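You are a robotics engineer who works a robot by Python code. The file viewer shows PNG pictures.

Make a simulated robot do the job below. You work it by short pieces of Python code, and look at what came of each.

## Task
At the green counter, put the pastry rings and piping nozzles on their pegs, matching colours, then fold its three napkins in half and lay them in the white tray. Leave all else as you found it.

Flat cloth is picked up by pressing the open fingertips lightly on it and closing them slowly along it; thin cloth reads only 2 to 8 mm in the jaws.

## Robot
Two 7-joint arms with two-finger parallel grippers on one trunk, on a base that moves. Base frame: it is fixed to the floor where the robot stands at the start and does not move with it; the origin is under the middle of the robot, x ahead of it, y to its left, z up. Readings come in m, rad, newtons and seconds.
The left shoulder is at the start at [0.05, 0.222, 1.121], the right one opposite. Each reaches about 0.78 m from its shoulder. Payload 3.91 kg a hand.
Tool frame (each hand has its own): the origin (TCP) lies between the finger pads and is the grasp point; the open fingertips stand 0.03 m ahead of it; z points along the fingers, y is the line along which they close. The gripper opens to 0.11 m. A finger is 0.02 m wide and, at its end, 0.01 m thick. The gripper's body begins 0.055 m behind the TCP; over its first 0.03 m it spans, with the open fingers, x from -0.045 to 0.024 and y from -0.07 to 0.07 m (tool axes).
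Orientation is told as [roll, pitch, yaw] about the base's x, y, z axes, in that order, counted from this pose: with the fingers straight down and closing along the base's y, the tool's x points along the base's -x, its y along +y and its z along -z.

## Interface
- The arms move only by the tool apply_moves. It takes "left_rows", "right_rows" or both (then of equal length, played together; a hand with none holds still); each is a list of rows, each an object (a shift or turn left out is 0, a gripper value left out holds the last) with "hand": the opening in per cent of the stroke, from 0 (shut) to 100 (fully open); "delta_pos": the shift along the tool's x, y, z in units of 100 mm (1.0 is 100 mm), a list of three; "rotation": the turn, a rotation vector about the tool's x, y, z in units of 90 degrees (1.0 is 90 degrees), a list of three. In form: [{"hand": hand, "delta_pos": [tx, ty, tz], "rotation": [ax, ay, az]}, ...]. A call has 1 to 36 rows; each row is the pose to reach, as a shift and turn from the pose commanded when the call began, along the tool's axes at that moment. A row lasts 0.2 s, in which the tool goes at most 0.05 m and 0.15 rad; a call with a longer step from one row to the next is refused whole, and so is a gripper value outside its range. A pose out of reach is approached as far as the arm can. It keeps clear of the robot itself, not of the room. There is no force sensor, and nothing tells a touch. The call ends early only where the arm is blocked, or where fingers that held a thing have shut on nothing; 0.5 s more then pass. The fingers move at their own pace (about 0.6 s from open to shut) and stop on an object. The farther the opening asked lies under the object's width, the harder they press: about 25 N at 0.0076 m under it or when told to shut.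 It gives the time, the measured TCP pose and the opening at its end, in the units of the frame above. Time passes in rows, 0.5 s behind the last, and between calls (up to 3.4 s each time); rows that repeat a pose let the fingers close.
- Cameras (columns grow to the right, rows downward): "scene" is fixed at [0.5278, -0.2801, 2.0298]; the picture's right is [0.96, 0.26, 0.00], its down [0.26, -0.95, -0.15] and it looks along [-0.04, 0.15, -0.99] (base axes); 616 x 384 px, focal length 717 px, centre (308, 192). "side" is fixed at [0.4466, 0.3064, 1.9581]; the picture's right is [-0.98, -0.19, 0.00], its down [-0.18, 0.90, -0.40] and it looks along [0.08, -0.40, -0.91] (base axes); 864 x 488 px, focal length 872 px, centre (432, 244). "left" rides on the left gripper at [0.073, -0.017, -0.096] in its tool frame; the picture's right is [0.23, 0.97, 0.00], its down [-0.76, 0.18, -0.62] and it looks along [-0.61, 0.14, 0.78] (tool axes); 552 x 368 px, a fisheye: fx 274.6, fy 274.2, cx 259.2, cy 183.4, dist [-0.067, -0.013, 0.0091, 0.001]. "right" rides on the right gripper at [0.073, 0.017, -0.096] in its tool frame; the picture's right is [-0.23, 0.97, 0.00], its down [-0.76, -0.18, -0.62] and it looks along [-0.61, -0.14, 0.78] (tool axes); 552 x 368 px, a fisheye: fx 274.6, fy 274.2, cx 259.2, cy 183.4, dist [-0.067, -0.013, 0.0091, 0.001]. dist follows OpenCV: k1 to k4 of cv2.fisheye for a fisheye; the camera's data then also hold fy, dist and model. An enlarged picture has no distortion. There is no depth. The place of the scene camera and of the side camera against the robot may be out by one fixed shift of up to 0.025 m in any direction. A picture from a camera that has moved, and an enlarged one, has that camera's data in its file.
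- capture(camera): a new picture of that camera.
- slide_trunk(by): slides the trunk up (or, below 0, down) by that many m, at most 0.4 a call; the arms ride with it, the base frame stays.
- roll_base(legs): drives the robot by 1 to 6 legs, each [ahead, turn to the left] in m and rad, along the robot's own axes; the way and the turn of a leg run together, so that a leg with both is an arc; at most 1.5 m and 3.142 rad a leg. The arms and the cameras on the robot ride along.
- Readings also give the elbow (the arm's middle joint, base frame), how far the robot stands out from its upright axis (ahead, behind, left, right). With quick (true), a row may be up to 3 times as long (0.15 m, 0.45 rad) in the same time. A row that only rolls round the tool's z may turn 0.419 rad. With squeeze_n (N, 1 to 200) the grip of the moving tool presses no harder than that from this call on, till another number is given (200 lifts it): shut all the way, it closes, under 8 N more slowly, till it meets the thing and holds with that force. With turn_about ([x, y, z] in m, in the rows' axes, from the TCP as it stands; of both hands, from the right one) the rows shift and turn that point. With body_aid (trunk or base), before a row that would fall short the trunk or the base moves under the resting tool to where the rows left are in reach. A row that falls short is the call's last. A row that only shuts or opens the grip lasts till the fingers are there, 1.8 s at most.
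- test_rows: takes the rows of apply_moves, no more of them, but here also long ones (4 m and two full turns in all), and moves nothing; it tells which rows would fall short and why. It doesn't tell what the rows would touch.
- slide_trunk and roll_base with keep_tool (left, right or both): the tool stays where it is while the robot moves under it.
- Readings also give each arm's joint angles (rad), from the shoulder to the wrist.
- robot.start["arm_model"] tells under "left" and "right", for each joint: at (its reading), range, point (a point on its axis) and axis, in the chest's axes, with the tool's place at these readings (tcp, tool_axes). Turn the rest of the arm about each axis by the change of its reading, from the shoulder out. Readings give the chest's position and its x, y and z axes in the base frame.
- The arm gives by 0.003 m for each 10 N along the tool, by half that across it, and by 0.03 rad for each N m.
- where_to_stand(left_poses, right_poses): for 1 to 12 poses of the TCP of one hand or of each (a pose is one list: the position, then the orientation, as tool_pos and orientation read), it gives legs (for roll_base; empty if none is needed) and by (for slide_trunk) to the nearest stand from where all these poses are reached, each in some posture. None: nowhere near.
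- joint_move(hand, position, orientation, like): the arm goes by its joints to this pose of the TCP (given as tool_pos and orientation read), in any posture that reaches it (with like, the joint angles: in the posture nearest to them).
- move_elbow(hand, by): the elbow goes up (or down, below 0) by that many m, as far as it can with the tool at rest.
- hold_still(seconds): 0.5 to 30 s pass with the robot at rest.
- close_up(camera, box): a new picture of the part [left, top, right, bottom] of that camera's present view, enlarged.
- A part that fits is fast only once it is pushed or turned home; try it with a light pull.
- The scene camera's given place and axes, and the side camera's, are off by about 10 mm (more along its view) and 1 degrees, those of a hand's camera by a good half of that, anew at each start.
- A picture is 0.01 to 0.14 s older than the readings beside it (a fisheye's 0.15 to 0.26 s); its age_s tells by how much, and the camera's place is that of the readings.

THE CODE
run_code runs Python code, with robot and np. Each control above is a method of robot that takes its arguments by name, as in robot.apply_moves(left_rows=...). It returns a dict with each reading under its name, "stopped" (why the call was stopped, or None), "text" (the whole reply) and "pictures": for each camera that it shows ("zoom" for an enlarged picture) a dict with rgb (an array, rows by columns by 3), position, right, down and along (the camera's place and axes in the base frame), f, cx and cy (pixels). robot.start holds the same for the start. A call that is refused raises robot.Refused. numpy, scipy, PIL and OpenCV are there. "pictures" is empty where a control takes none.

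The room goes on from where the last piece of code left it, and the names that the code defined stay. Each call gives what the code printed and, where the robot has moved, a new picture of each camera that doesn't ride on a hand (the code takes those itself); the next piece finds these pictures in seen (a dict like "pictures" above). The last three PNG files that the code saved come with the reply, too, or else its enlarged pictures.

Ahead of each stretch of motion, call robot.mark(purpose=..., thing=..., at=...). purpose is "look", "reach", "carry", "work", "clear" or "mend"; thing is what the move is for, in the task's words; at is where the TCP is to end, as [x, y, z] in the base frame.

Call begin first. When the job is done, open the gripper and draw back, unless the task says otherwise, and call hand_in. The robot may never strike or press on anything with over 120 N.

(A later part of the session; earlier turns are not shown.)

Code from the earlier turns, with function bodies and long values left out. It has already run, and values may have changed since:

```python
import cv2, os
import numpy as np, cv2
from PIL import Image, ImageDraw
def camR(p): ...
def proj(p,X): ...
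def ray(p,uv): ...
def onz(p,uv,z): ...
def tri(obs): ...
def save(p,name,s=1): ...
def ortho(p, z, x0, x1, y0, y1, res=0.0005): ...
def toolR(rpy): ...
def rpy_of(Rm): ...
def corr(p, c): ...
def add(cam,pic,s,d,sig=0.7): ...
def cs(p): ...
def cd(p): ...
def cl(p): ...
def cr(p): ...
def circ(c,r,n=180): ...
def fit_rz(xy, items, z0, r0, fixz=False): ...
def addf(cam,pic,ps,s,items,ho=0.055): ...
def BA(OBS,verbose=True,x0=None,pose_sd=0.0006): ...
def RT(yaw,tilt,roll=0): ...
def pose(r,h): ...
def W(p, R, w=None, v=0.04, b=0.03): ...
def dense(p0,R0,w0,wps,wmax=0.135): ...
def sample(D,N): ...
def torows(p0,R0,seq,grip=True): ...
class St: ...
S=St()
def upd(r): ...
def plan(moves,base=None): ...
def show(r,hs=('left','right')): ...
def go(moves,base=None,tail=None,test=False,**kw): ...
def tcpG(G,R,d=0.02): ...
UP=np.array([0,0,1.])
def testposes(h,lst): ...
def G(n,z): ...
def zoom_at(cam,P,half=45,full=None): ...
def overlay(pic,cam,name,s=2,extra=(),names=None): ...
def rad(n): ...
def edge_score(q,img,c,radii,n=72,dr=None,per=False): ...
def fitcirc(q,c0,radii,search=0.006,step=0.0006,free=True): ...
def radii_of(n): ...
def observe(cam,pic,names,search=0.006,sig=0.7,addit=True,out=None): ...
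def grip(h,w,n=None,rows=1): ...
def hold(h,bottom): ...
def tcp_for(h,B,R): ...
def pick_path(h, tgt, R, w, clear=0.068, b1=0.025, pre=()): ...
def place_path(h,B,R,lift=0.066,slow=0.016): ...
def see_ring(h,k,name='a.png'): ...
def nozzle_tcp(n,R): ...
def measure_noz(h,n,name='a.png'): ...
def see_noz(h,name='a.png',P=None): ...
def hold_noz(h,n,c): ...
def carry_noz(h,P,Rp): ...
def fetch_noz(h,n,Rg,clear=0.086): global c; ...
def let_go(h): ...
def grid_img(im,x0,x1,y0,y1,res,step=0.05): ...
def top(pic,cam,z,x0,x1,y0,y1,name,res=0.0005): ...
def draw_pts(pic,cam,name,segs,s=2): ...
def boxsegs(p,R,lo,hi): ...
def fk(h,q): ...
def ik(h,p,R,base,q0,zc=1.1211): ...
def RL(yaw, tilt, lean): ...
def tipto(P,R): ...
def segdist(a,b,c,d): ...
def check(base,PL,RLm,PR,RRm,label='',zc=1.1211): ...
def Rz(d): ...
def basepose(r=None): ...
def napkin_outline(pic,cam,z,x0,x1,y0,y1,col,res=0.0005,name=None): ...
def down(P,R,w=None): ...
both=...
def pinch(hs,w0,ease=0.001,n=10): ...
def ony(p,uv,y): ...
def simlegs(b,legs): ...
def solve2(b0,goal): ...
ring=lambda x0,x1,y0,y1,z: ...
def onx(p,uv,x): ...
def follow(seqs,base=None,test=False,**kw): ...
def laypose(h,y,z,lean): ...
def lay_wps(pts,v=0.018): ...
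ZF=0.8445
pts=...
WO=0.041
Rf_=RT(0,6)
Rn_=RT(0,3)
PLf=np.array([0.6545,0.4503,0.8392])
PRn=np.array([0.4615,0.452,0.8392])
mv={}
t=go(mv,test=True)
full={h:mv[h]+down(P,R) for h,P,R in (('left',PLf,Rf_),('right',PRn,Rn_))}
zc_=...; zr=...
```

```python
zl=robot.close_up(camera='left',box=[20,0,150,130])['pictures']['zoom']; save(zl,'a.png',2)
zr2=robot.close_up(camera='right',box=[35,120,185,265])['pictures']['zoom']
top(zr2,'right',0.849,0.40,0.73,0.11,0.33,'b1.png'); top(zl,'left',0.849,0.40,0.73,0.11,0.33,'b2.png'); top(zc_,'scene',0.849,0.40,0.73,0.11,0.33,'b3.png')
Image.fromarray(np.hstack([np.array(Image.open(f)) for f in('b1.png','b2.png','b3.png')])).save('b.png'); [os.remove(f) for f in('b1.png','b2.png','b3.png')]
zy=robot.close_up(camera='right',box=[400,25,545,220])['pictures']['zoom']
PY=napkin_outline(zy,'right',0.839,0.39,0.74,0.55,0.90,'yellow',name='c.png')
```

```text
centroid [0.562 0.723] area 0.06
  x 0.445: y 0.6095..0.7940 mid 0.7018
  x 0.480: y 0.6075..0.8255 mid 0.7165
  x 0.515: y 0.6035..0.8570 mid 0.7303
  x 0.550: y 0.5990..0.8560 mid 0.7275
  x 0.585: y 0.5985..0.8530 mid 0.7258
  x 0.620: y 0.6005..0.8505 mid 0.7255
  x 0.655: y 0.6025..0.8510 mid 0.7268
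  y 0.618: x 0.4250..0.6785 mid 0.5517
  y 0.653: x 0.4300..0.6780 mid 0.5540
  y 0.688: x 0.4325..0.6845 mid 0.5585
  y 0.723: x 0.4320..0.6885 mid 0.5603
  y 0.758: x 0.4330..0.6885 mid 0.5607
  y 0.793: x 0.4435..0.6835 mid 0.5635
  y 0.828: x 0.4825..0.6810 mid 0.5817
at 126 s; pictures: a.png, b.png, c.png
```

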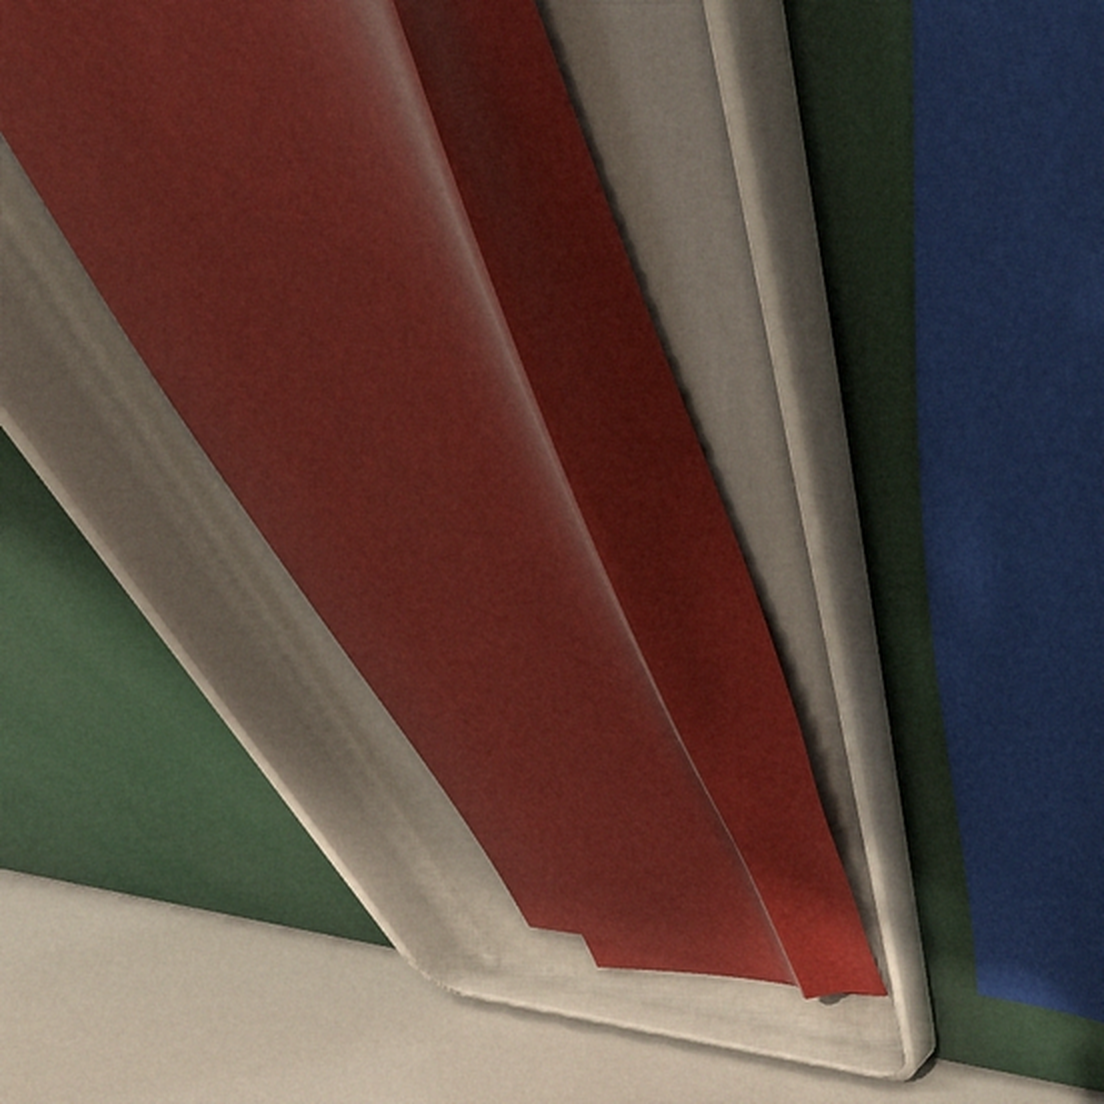

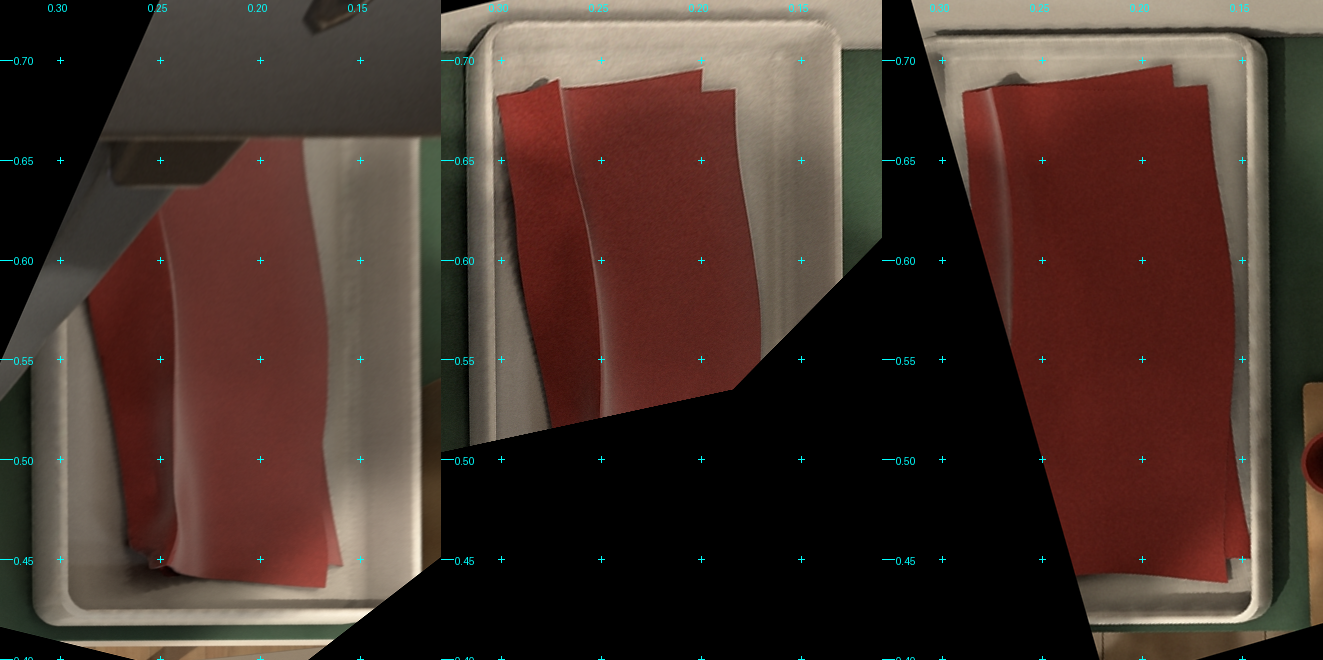

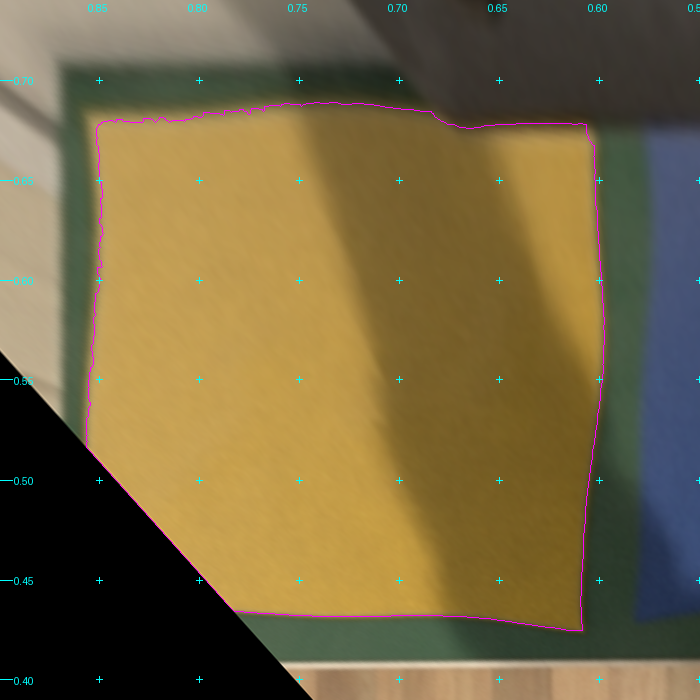

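```python
mv={'left':down(PLf,Rf_),'right':down(PRn,Rn_)}
robot.mark(purpose='reach',thing='blue napkin',at=list(tipto(PLf,Rf_)))
r=go(mv); both(name='b.png')
press=[S.pose[h][0][2]-S.cmd[h][0][2] for h in mv]; print(press)
if min(press)>0.001:
    robot.mark(purpose='work',thing='blue napkin',at=list(tipto(PLf,Rf_)))
    r=pinch(['left','right'],WO,ease=0.0,n=7); both()
    zl=robot.close_up(camera='left',box=[215,30,345,175])['pictures']['zoom']; zr=robot.close_up(camera='right',box=[195,70,335,190])['pictures']['zoom']
    save(np.hstack([zl['rgb'],zr['rgb']]),'c.png',1.5)
```

```text
left 6 rows; off by mm [0.4 0.1 2.8] deg [ 0.   -0.02  0.11]
right 6 rows; off by mm [-0.3  0.1  2.7] deg [ 0.11 -0.21  0.18]
left t 127.3 pos [0.6518, 0.4504, 0.8718] rpy [ 0.  -6.   0.1] w 0.0414 q [1.74, 1.004, -1.99, 1.923, 1.452, -1.272, 1.503] elbow [0.585, 0.723, 1.143]
right t 127.3 pos [0.4596, 0.4521, 0.8719] rpy [ 0.1 -3.2  0.2] w 0.041 q [1.618, -0.323, -1.799, 1.581, -1.581, 1.311, -1.806] elbow [0.362, 0.185, 1.13]
[np.float64(0.002764343138951908), np.float64(0.002741113957362873)]
left t 129.9 pos [0.6519, 0.4498, 0.8719] rpy [ 0.1 -6.2  0. ] w 0.002 q [1.738, 1.004, -1.988, 1.923, 1.45, -1.274, 1.504] elbow [0.585, 0.722, 1.143]
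right t 129.9 pos [0.4595, 0.4522, 0.872] rpy [ 0.4 -3.3  0.1] w 0.0019 q [1.618, -0.319, -1.798, 1.587, -1.583, 1.307, -1.805] elbow [0.362, 0.184, 1.13]
at 130 s; pictures: scene, side, b.png, a.png, c.png
```

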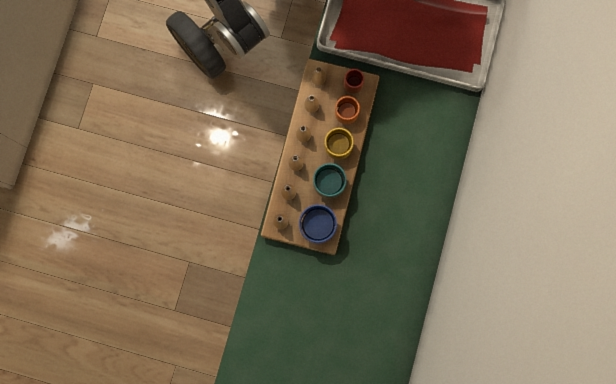

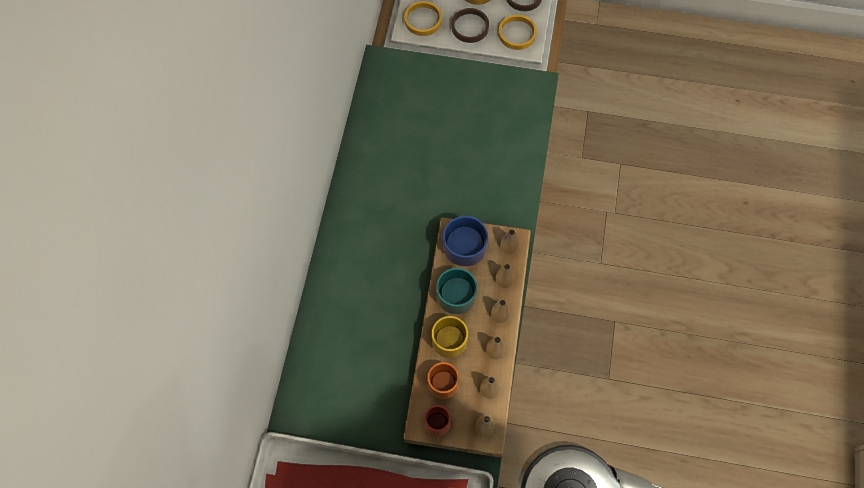

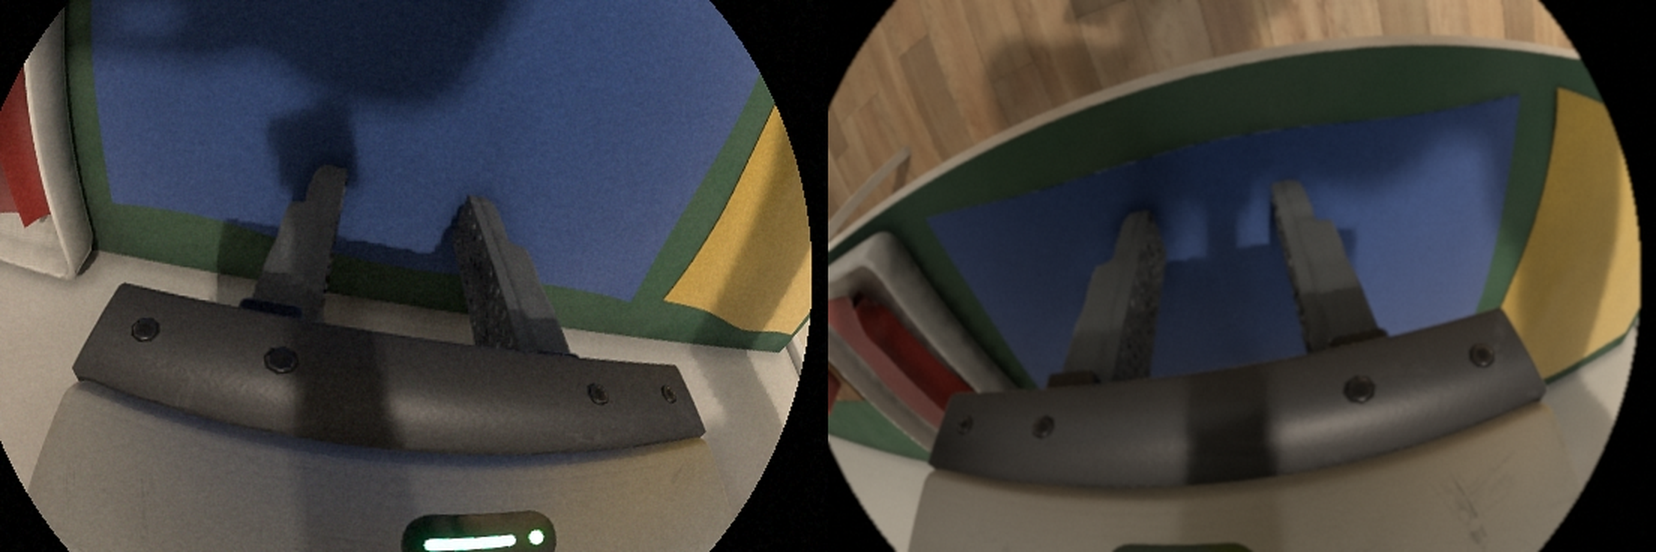

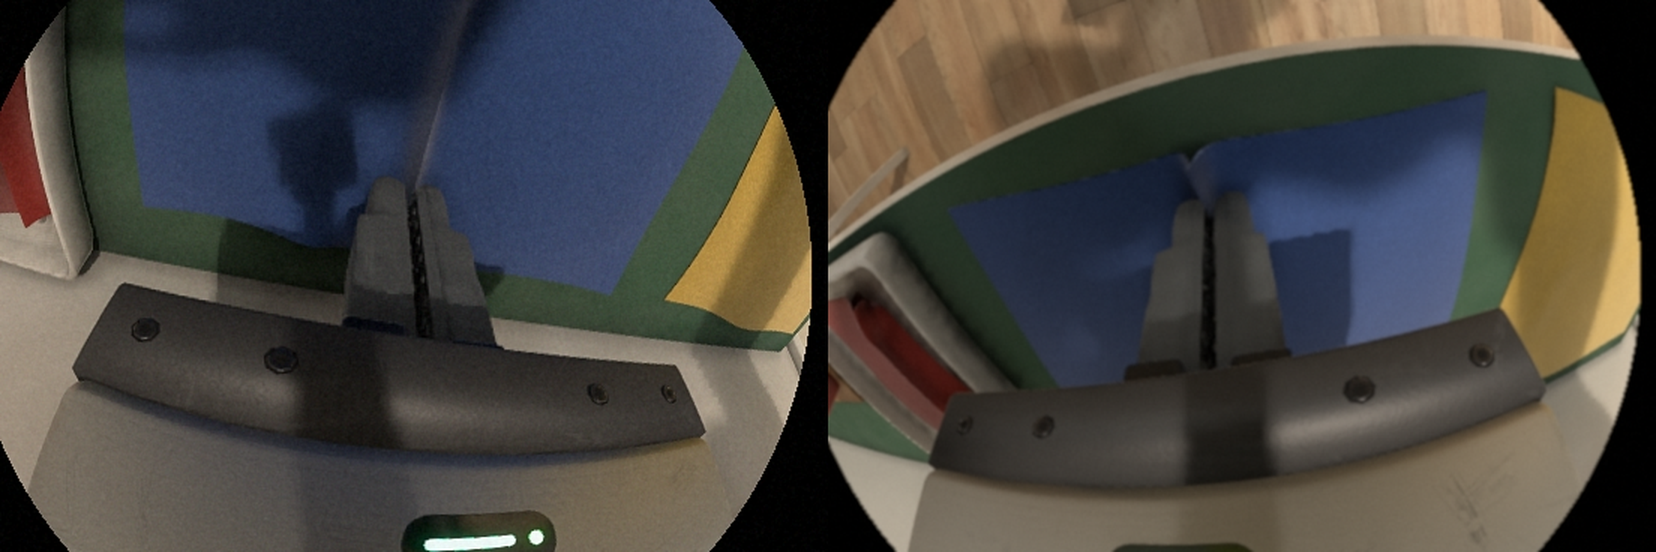

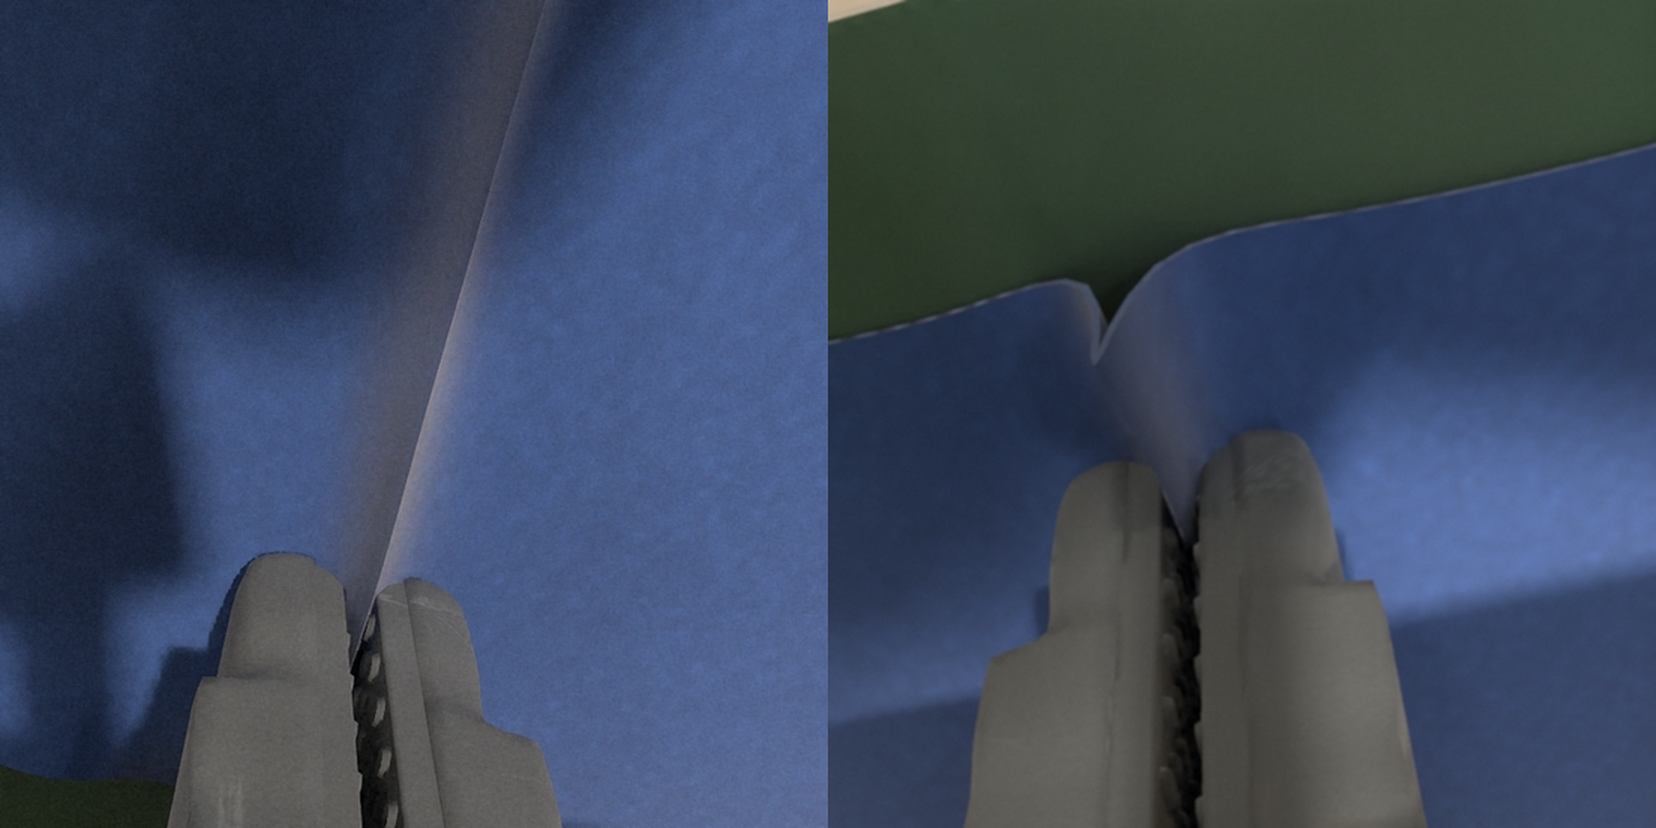

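```python
top(RR,'right',0.839,0.39,0.74,0.29,0.62,'c1.png'); top(LL,'left',0.839,0.39,0.74,0.29,0.62,'c2.png')
Image.fromarray(np.hstack([np.array(Image.open('c1.png')),np.array(Image.open('c2.png'))])).save('d.png'); os.remove('c1.png'); os.remove('c2.png')
base=dict(S.cmd); TILT={'left':9,'right':6}
mv={h:[W(base[h][0]+np.array([0,-0.003,0.06]),base[h][1],v=0.016,b=0.0),W(base[h][0]+np.array([0,-0.01,0.17]),base[h][1],v=0.025,b=0.05),W(*laypose(h,0.22,ZF+0.165,2),v=0.03,b=0.03),W(*laypose(h,0.166,ZF+0.142,3),v=0.014)] for h in base}
t=go(mv,base=base,test=True)
if 'every row is in reach' in t['text']:
    robot.mark(purpose='work',thing='blue napkin',at=list(mv['left'][-1]['p']))
    r=go(mv,base=base); both()
    zc_=robot.close_up(camera='scene',box=[310,0,520,100])['pictures']['zoom']; save(zc_,'b.png',2)
    zr=robot.close_up(camera='right',box=[160,0,360,190])['pictures']['zoom']; save(zr,'c.png',2)
```

```text
20 rows: every row is in reach
left 20 rows; off by mm [-0.1 -0.8 -2. ] deg [ 0.11 -0.01 -0.07]
right 20 rows; off by mm [-0.6 -0.9 -0.2] deg [ 0.04 -0.31 -0.04]
left t 134.5 pos [0.6537, 0.1679, 1.0141] rpy [-2.9 -9.   1.1] w 0.002 q [1.813, 0.065, -1.759, 0.904, 1.719, -1.513, 1.407] elbow [0.553, 0.456, 1.191]
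right t 134.5 pos [0.4622, 0.1654, 1.0161] rpy [-3.  -6.3  1. ] w 0.0019 q [1.775, 0.51, -1.539, 1.838, -1.477, 1.606, -2.393] elbow [0.222, -0.011, 1.178]
at 135 s; pictures: scene, side, a.png, b.png, c.png
```

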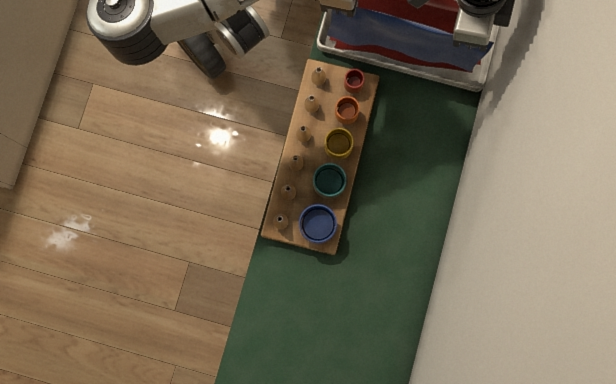

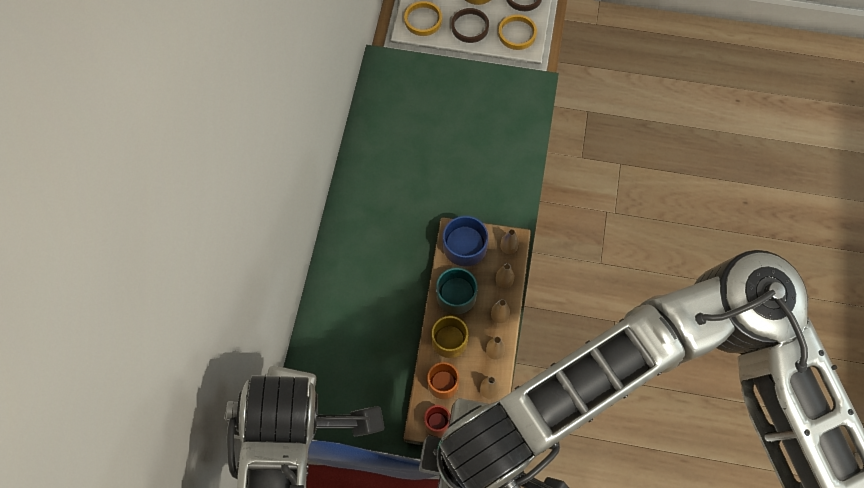

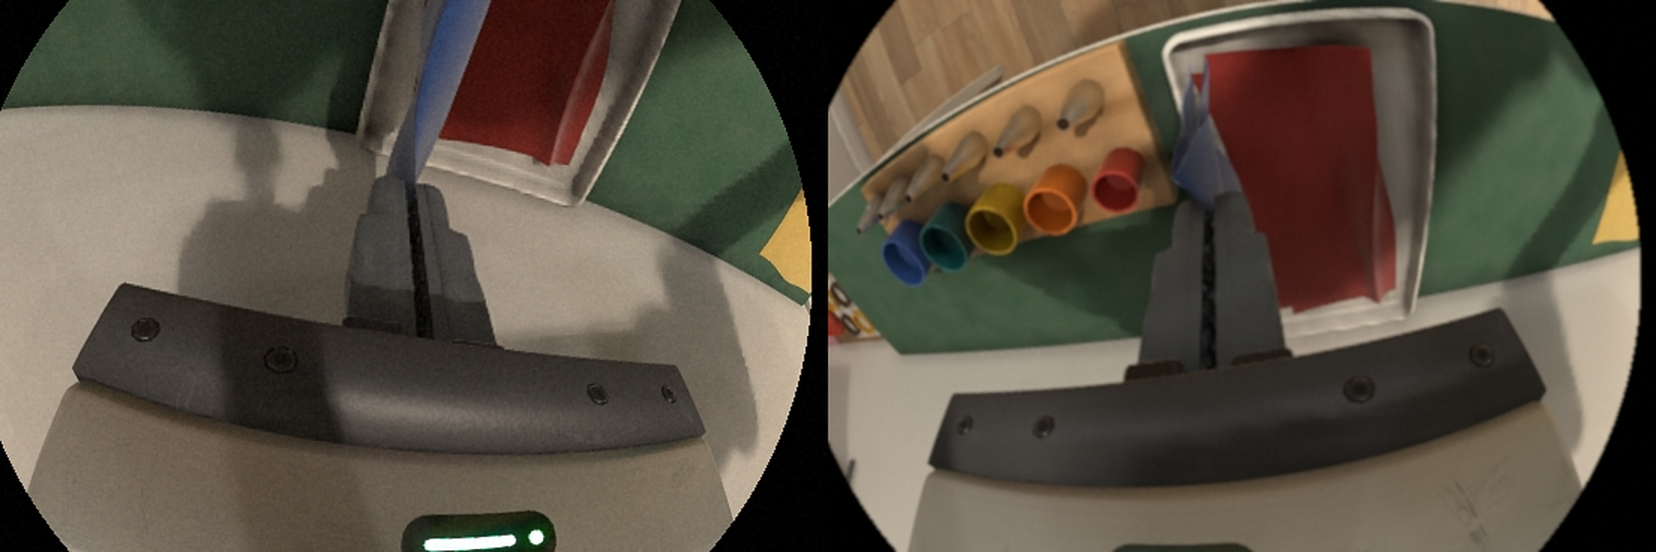

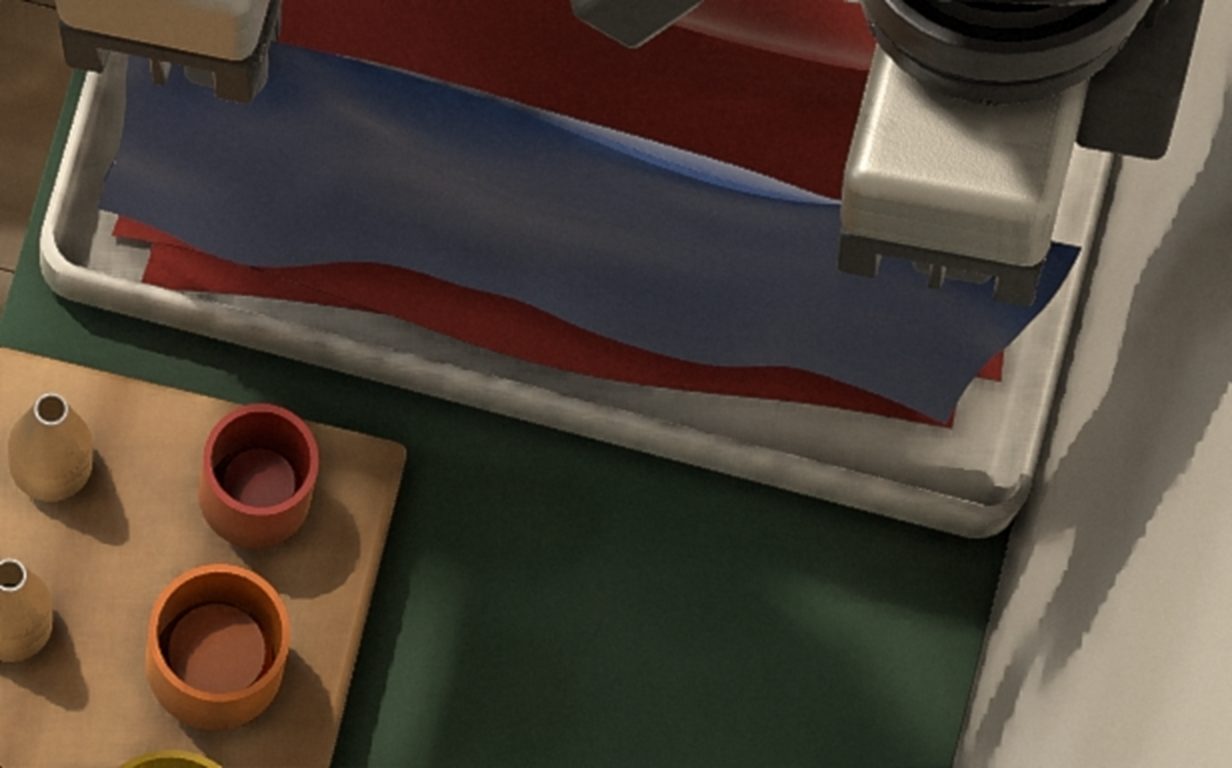

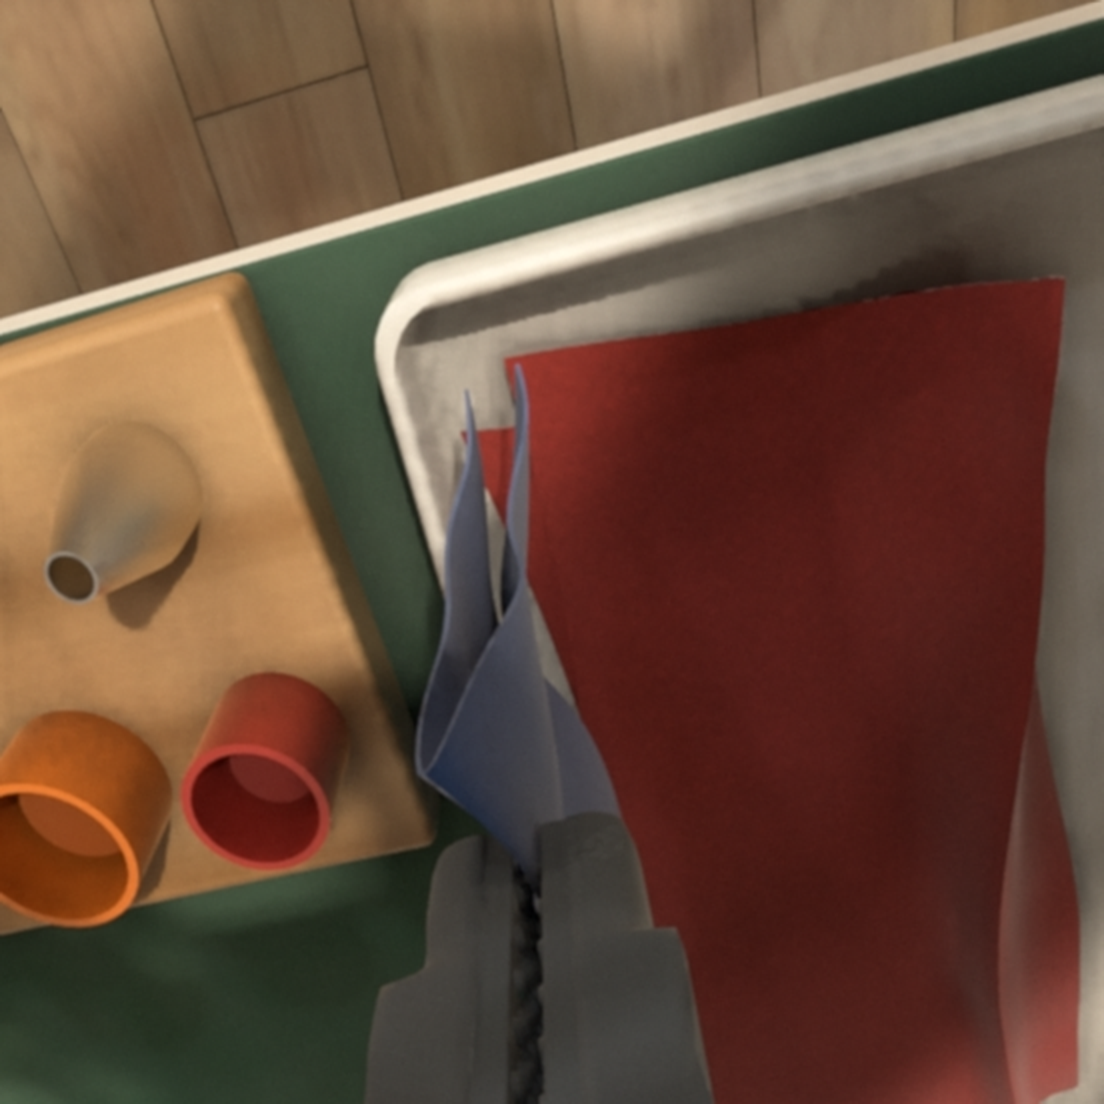

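```python
Pc,res=tri([(cs(zc_),np.array((99,208))/2),(cr(zr),np.array((467,391))/2)]); print(Pc,res)
tipz=S.pose['right'][0][2]-0.03; Lh=tipz-Pc[2]; print('hang',Lh)
for uv in [(948,423),(680,363),(390,263)]: print(np.round(onz(cs(zc_),np.array(uv)/2,Pc[2]),4))
```

```text
[0.43538732 0.15426937 0.87544345] [np.float64(6.283538964726208e-05), np.float64(6.283538964727497e-05)]
hang 0.11065655304138566
[0.6829 0.159  0.8754]
[0.6059 0.1553 0.8754]
[0.5193 0.1612 0.8754]
at 135 s; pictures: none, as the robot has not moved
```

```python
pts=[(0.168,ZF+0.116,4,0.012),(0.185,ZF+0.102,9,0.012),(0.212,ZF+0.078,16,0.016),(0.241,ZF+0.048,25,0.016),(0.264,ZF+0.021,33,0.010)]
mv=lay_wps(pts); t=go(mv,test=True)
if 'every row is in reach' in t['text']:
    robot.mark(purpose='carry',thing='blue napkin',at=list(mv['left'][-1]['p']))
    r=go(mv); both()
    zc_=robot.close_up(camera='scene',box=[310,0,520,100])['pictures']['zoom']; save(zc_,'b.png',2)
    zr=robot.close_up(camera='right',box=[110,20,380,210])['pictures']['zoom']; save(zr,'c.png',2)
```

```text
14 rows: every row is in reach
left 14 rows; off by mm [-0.3  0.4  0.9] deg [ 0.16 -0.12  0.18]
right 14 rows; off by mm [ 0.1  0.3 -0.1] deg [ 0.05 -0.3   0.04]
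left t 138.7 pos [0.6533, 0.2817, 0.8913] rpy [-33.2  -7.7   5.8] w 0.0019 q [1.602, 0.796, -1.854, 1.799, 1.285, -0.757, 1.768] elbow [0.603, 0.661, 1.123]
right t 138.7 pos [0.4628, 0.2793, 0.8904] rpy [-33.1  -5.3   4. ] w 0.0019 q [1.663, -0.119, -1.883, 1.754, -1.808, 1.754, -1.881] elbow [0.344, 0.127, 1.143]
at 139 s; pictures: scene, side, a.png, b.png, c.png
```

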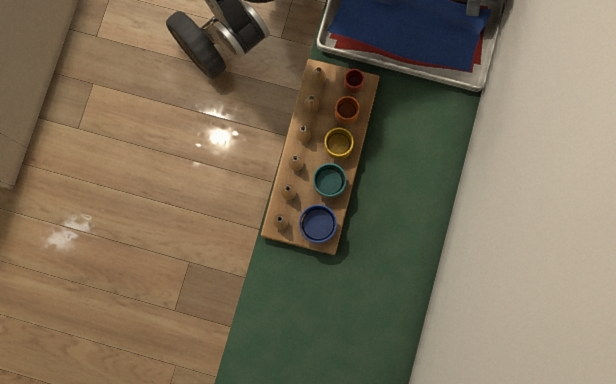

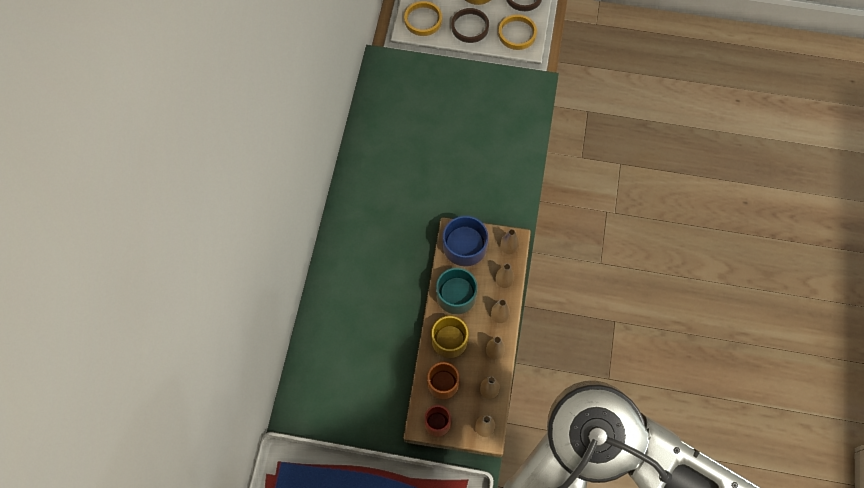

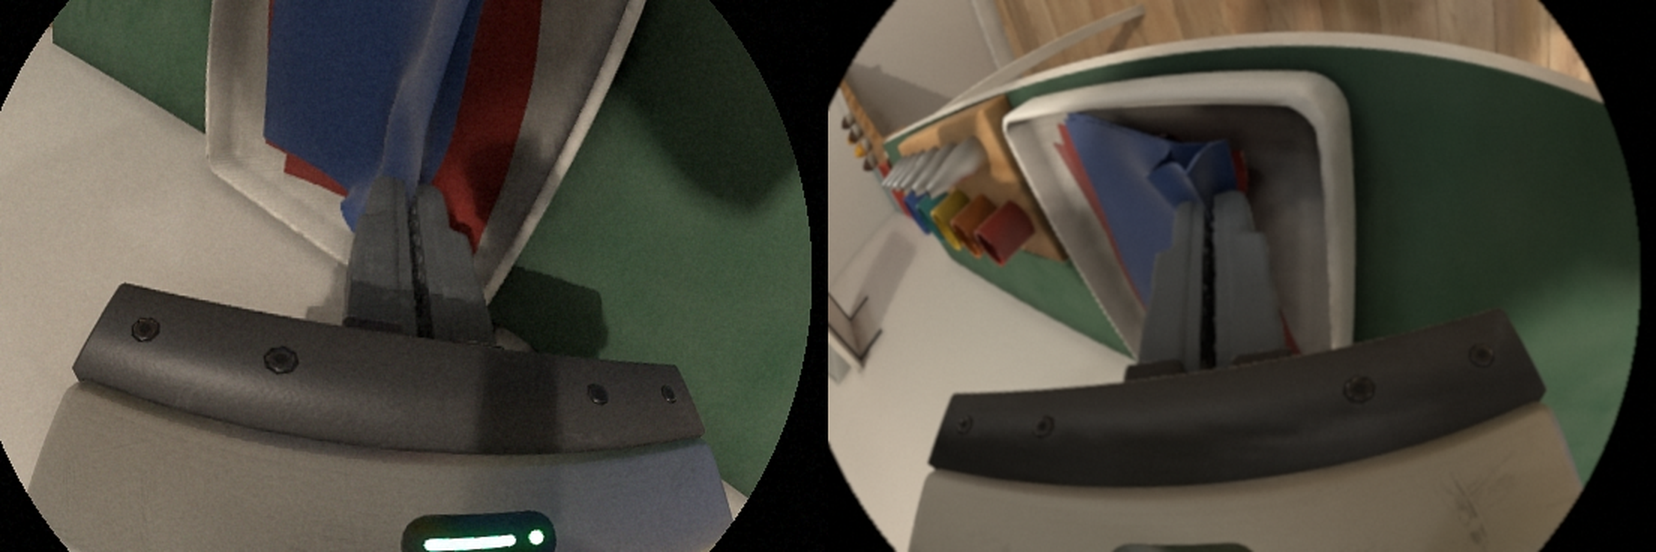

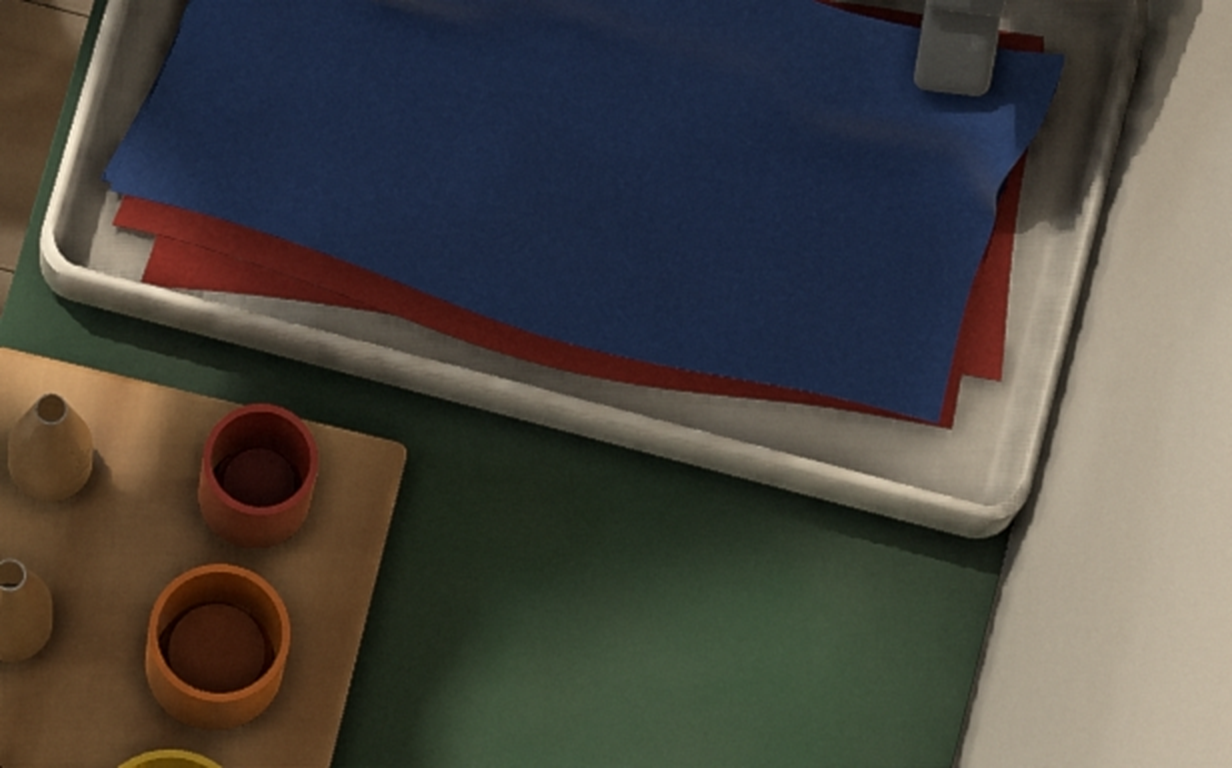

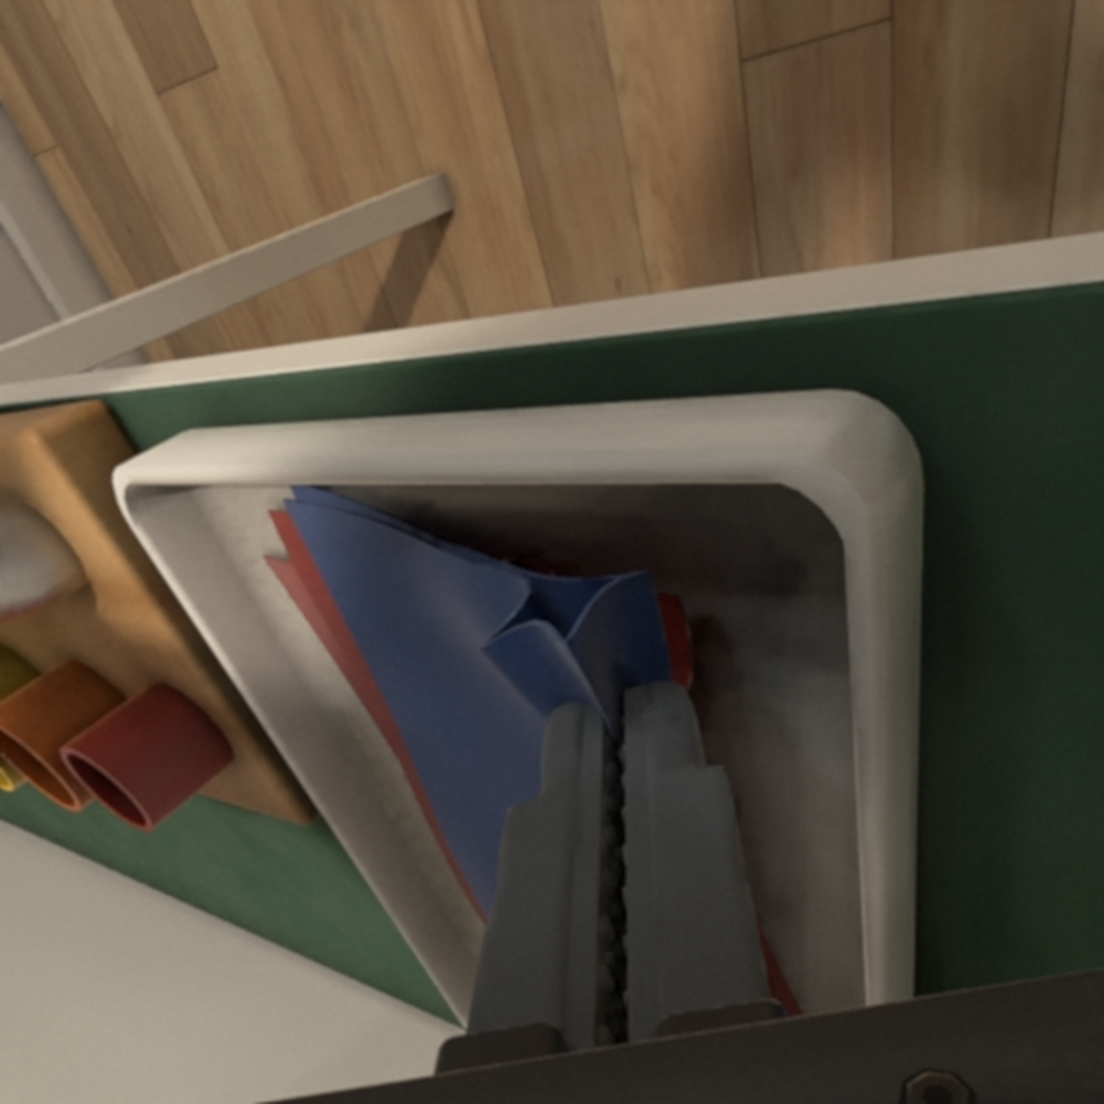

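```python
import inspect
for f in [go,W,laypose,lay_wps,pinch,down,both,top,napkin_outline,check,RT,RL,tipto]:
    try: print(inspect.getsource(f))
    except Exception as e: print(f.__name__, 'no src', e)
print(S.pose, S.cmd, S.cw, S.w)
z=robot.close_up(camera='scene',box=[310,0,520,100])
both()
```

```text
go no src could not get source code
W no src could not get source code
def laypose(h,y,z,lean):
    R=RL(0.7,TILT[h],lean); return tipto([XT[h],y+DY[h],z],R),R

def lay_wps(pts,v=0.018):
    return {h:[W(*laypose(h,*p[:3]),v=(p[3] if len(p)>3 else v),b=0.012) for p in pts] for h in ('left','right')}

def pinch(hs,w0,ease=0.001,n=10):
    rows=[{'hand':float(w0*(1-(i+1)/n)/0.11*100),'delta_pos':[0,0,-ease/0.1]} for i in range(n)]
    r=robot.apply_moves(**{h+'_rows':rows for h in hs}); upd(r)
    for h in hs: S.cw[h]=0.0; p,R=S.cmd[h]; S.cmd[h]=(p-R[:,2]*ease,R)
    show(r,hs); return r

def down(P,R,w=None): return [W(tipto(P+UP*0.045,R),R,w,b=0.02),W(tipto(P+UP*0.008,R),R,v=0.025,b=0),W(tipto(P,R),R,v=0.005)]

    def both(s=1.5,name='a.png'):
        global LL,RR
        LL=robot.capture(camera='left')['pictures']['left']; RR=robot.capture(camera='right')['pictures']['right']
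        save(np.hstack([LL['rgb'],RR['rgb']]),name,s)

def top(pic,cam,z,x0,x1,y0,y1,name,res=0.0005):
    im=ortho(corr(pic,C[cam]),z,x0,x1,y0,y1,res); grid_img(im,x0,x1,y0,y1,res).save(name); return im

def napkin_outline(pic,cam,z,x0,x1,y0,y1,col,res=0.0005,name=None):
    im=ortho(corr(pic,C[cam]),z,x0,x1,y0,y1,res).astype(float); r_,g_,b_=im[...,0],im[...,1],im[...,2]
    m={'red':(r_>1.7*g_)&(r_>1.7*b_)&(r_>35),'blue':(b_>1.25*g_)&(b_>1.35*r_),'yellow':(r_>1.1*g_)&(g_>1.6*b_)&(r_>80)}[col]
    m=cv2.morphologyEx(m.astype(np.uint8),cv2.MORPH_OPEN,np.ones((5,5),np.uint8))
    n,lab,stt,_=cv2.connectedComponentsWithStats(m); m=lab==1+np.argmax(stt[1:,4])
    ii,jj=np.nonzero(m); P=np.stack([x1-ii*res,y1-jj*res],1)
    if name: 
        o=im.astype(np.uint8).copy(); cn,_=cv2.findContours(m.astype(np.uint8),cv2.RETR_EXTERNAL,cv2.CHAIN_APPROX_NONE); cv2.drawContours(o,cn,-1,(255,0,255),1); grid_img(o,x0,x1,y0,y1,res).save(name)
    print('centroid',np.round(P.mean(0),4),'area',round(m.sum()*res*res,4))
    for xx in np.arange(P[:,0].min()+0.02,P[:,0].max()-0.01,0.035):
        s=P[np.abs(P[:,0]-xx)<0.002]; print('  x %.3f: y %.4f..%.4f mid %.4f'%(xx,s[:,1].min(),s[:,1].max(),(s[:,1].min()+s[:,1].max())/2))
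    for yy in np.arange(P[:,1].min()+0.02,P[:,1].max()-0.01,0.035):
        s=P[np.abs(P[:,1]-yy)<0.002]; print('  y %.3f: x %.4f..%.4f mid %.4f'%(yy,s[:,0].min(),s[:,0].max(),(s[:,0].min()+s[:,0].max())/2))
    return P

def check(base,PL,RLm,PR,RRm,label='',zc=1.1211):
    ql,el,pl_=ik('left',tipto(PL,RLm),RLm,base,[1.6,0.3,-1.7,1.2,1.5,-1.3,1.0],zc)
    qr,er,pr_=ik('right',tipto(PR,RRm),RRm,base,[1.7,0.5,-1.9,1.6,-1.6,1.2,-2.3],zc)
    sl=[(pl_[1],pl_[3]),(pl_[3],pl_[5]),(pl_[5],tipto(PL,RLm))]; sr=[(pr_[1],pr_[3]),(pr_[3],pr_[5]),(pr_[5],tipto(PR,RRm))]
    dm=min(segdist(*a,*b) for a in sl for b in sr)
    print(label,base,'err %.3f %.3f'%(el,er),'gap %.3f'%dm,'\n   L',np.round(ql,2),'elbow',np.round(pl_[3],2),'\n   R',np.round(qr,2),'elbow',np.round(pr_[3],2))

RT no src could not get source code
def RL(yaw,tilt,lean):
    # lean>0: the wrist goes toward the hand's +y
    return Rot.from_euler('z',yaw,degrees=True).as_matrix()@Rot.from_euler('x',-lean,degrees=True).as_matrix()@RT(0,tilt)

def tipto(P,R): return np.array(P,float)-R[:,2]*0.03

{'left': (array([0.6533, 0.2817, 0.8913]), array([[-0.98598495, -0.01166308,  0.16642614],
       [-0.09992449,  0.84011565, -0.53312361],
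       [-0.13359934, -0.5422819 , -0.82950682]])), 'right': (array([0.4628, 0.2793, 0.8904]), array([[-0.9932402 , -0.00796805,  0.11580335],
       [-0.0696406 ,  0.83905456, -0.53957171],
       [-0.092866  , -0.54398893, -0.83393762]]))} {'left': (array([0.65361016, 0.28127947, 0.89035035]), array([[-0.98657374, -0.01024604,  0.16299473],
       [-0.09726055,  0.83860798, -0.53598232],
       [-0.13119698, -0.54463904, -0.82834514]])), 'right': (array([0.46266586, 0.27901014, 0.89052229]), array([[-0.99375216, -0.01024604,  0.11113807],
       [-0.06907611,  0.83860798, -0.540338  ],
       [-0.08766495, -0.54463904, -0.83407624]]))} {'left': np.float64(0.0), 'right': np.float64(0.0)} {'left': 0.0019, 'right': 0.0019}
at 139 s; pictures: a.png
```

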